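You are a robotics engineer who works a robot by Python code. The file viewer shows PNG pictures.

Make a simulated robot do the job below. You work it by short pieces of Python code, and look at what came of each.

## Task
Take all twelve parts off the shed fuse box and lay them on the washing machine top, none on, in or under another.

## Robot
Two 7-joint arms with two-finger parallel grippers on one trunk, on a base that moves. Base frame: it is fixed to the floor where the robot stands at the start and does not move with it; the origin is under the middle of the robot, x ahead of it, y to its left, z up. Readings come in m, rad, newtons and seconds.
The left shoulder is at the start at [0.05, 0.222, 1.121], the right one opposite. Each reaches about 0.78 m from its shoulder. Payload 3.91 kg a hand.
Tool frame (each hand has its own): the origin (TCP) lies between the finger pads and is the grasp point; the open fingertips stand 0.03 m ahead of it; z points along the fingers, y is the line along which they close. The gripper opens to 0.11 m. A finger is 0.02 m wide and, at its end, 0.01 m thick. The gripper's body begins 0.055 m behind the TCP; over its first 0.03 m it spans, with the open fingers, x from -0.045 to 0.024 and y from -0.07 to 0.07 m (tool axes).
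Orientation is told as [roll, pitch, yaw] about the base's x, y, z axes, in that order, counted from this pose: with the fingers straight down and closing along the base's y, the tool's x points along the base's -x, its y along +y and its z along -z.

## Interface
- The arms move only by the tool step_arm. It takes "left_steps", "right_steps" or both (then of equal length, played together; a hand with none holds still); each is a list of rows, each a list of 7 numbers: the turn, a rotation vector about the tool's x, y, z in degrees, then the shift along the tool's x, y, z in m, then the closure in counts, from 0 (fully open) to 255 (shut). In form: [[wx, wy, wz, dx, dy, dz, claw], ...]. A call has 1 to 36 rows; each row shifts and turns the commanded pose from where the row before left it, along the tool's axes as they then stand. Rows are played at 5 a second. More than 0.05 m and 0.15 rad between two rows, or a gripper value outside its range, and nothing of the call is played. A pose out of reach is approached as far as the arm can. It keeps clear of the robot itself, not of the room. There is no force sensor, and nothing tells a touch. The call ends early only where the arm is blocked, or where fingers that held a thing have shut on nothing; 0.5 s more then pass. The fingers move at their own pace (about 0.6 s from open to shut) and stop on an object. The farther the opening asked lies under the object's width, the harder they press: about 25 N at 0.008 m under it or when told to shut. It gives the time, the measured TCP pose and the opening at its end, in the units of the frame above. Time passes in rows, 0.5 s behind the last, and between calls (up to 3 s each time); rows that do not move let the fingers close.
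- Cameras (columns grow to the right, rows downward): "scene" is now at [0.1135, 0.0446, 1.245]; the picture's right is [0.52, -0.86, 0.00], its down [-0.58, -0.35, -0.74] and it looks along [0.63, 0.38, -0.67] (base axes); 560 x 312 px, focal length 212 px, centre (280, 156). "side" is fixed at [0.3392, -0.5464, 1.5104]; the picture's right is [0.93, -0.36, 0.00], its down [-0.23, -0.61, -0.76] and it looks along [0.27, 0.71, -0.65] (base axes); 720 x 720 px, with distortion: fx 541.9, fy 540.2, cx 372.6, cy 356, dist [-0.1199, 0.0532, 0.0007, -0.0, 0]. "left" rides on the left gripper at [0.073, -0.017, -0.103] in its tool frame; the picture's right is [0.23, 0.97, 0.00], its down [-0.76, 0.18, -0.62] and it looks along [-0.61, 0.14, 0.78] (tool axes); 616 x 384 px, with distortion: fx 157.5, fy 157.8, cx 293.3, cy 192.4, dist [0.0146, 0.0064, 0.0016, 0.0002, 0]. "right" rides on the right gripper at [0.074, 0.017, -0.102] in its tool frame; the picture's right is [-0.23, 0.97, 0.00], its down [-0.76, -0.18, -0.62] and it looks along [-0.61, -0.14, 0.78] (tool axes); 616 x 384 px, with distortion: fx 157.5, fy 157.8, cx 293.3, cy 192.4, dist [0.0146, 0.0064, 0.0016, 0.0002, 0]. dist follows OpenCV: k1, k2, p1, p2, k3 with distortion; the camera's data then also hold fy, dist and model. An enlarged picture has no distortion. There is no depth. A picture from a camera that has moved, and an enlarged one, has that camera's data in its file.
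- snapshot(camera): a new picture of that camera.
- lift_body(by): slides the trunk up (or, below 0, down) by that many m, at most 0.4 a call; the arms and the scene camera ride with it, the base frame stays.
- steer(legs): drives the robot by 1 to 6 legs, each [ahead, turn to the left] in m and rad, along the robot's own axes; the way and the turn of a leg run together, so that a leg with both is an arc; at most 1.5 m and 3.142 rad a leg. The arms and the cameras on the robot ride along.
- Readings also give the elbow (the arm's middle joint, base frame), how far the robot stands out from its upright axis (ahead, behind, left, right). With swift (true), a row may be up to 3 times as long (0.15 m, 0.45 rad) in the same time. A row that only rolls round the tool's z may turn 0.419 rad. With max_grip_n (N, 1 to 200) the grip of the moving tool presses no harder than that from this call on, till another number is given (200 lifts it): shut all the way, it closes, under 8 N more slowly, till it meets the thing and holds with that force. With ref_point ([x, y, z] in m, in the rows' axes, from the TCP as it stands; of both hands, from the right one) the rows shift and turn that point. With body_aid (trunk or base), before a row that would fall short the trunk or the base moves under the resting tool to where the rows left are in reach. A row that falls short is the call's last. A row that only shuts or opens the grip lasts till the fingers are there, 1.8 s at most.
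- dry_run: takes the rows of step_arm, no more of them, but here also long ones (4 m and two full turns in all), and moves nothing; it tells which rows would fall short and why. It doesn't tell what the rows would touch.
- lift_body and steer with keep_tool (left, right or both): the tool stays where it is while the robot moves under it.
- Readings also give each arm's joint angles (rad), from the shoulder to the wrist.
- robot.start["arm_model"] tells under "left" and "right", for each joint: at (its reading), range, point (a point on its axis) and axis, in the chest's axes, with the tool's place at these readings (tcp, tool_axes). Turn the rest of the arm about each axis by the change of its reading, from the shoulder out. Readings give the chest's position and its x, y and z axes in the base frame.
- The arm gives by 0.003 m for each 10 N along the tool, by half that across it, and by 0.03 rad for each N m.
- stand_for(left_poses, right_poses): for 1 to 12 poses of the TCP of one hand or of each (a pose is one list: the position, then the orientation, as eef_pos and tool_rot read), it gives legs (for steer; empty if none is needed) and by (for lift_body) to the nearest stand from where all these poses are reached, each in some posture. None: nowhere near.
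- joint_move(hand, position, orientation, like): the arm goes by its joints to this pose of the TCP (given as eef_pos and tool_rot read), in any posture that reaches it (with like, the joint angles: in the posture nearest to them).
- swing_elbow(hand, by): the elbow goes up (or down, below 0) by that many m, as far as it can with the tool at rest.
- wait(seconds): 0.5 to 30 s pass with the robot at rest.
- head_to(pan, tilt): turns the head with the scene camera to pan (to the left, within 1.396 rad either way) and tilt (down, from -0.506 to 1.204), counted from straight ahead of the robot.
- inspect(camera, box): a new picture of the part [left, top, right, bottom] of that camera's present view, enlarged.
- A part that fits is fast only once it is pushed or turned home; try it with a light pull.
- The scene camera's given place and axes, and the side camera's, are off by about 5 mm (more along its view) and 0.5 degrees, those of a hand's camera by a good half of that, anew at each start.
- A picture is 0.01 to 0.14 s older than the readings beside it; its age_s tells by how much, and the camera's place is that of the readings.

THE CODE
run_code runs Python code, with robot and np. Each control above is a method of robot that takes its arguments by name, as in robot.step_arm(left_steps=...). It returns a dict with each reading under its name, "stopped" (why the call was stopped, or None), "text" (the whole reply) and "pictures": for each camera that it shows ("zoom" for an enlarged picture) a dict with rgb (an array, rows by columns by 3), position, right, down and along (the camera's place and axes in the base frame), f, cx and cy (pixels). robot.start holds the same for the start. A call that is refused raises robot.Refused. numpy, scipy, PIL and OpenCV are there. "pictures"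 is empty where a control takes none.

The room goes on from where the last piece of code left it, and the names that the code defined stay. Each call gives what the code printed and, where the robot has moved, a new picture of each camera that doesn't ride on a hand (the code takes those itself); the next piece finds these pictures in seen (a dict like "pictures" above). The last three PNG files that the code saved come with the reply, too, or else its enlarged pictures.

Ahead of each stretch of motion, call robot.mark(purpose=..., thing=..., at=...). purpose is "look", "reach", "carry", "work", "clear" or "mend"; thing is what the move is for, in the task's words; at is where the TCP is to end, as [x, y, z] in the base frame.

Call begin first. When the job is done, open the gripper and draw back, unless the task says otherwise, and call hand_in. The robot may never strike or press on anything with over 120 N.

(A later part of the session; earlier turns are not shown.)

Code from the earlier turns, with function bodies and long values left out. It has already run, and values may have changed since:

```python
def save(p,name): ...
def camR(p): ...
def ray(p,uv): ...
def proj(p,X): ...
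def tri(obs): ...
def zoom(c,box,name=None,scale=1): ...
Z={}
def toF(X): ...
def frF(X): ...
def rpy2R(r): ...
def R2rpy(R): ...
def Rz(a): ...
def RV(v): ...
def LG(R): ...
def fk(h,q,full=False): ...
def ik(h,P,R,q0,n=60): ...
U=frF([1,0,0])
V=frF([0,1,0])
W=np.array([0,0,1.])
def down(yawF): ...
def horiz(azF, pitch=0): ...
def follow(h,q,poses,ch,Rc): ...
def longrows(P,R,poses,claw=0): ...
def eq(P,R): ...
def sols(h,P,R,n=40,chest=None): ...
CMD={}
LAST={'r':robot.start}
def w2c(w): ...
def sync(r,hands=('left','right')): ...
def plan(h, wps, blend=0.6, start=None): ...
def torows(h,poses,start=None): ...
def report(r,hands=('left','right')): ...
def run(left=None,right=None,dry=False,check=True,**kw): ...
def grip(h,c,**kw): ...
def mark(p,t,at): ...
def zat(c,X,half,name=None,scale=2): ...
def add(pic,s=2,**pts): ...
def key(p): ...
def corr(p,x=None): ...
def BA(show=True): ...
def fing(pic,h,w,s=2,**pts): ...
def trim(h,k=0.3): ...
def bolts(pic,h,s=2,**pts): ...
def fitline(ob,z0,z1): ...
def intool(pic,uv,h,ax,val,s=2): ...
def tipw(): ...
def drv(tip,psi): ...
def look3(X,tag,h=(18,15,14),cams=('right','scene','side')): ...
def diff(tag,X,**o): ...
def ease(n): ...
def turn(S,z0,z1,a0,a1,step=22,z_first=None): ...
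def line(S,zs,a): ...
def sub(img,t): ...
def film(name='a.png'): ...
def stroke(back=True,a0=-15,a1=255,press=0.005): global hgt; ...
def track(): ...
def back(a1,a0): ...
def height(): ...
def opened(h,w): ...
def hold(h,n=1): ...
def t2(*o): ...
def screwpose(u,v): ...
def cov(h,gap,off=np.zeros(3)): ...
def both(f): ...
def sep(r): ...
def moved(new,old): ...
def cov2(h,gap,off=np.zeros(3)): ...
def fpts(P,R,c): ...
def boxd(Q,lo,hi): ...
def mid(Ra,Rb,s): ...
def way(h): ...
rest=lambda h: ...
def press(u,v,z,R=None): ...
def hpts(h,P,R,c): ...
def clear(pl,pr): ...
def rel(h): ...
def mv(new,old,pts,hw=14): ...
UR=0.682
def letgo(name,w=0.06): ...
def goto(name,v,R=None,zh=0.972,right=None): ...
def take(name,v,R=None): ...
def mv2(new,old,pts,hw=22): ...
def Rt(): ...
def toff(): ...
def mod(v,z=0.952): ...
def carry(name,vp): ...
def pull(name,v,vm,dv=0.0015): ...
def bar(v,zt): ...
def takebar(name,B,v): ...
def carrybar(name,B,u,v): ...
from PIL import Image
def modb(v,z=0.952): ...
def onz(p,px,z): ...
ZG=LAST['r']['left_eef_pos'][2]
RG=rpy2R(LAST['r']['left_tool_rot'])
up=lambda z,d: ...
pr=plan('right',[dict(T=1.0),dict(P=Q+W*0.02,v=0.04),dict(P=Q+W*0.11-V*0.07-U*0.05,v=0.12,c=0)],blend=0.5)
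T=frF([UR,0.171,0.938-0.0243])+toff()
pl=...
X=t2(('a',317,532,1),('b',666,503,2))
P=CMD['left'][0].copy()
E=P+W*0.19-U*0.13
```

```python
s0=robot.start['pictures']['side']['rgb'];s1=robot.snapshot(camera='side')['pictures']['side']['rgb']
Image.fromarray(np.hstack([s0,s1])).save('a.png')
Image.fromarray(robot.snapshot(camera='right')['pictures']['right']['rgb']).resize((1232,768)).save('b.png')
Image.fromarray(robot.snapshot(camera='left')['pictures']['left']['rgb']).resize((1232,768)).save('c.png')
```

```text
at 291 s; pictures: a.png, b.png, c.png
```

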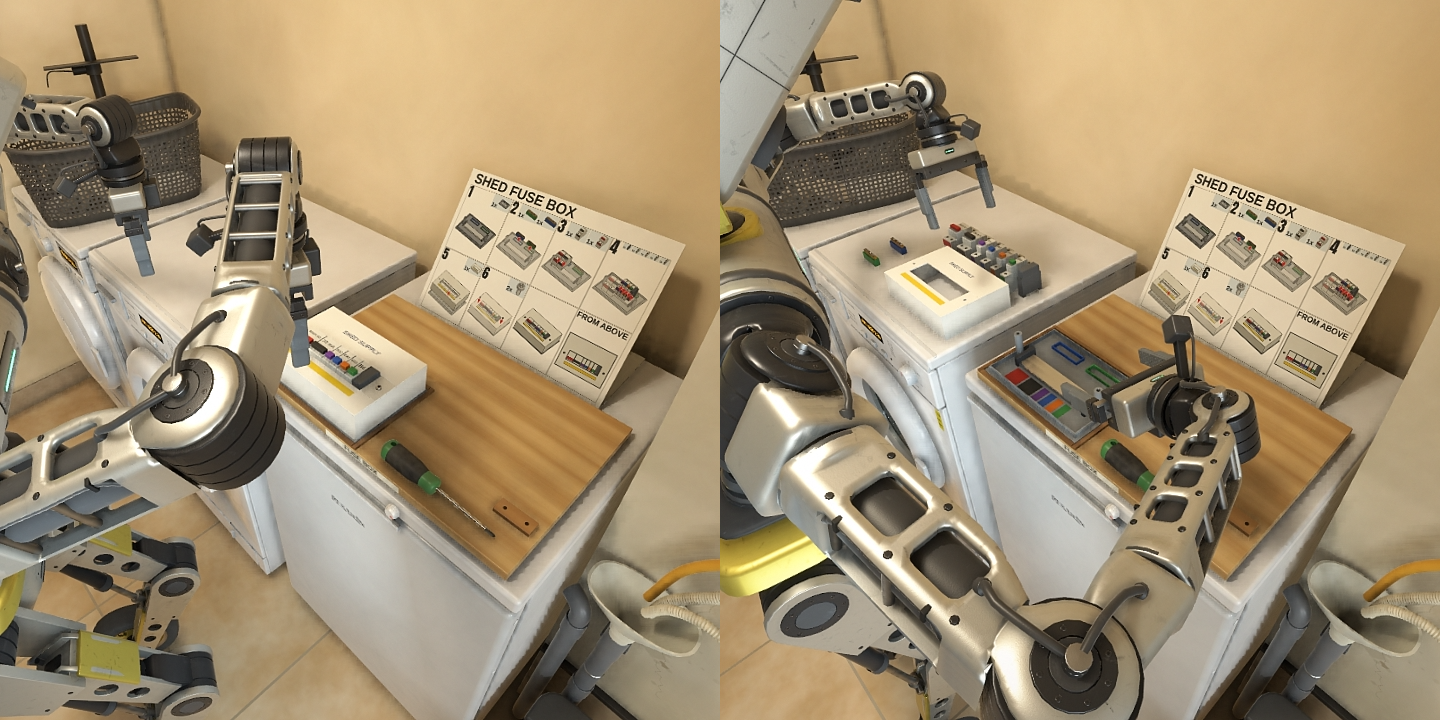

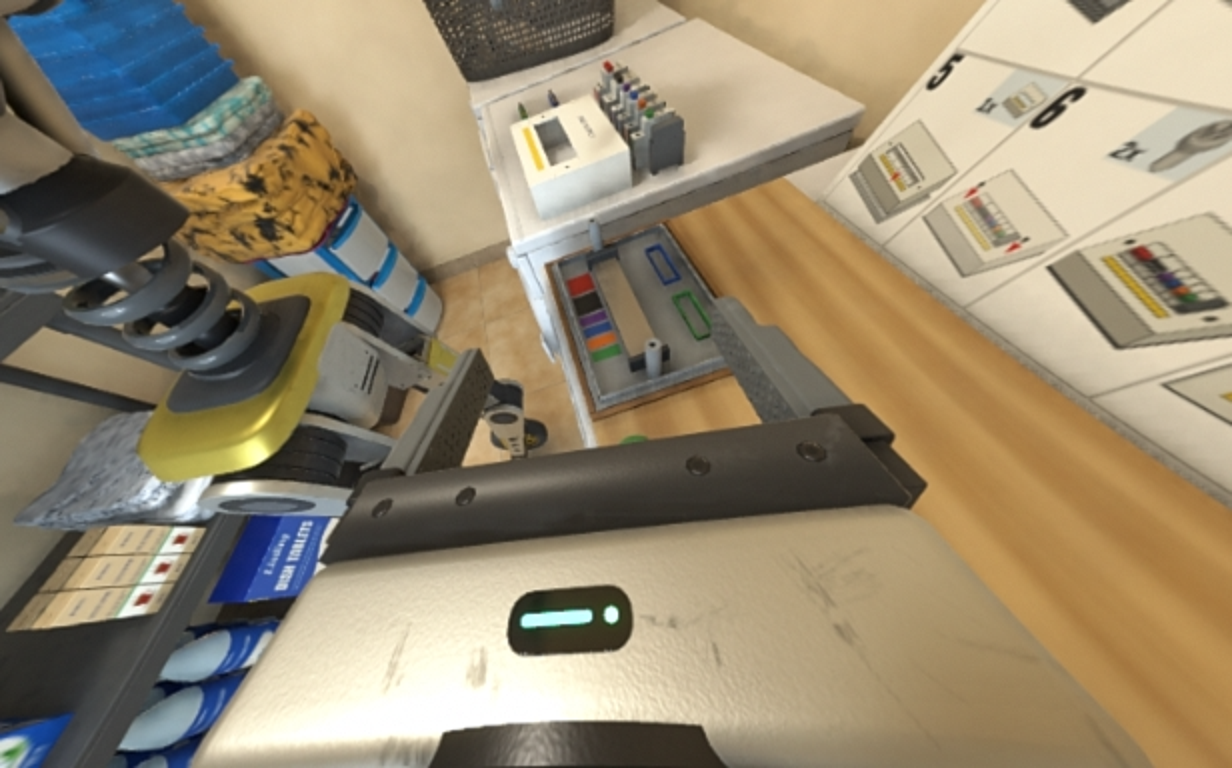

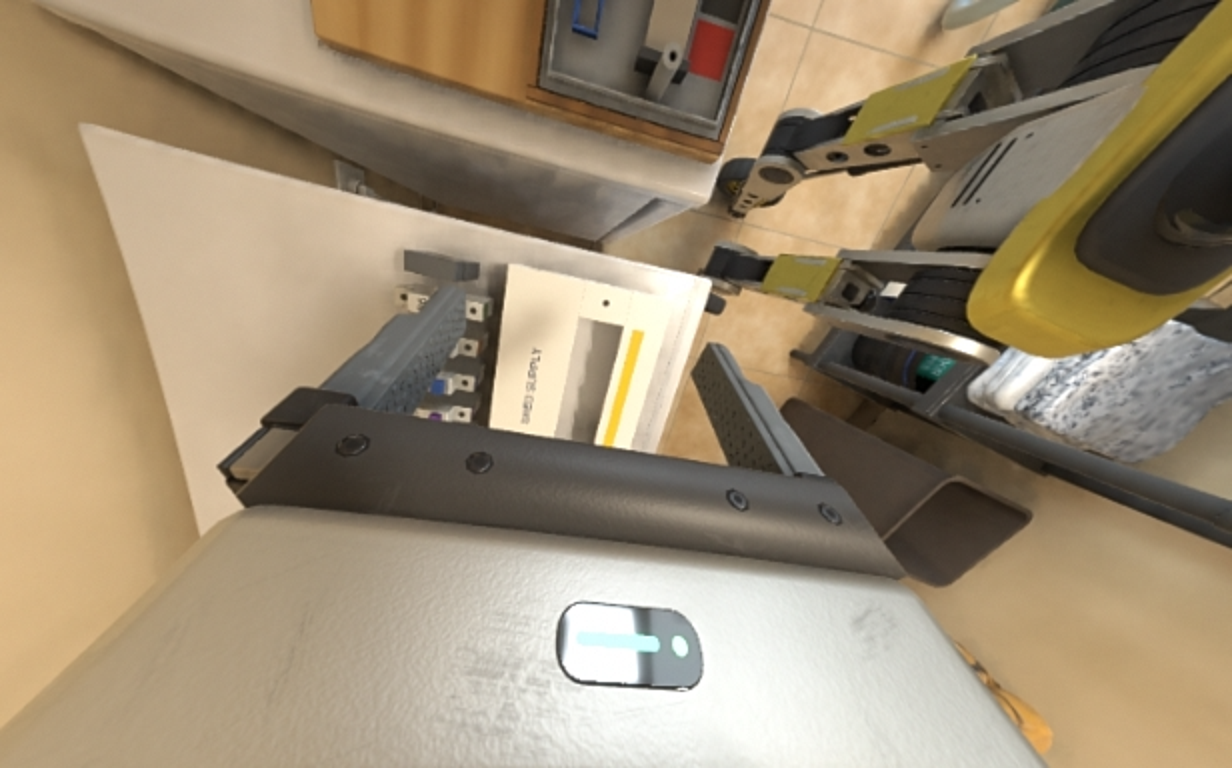

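Request:
hand_in()

```text
Handed in.
```

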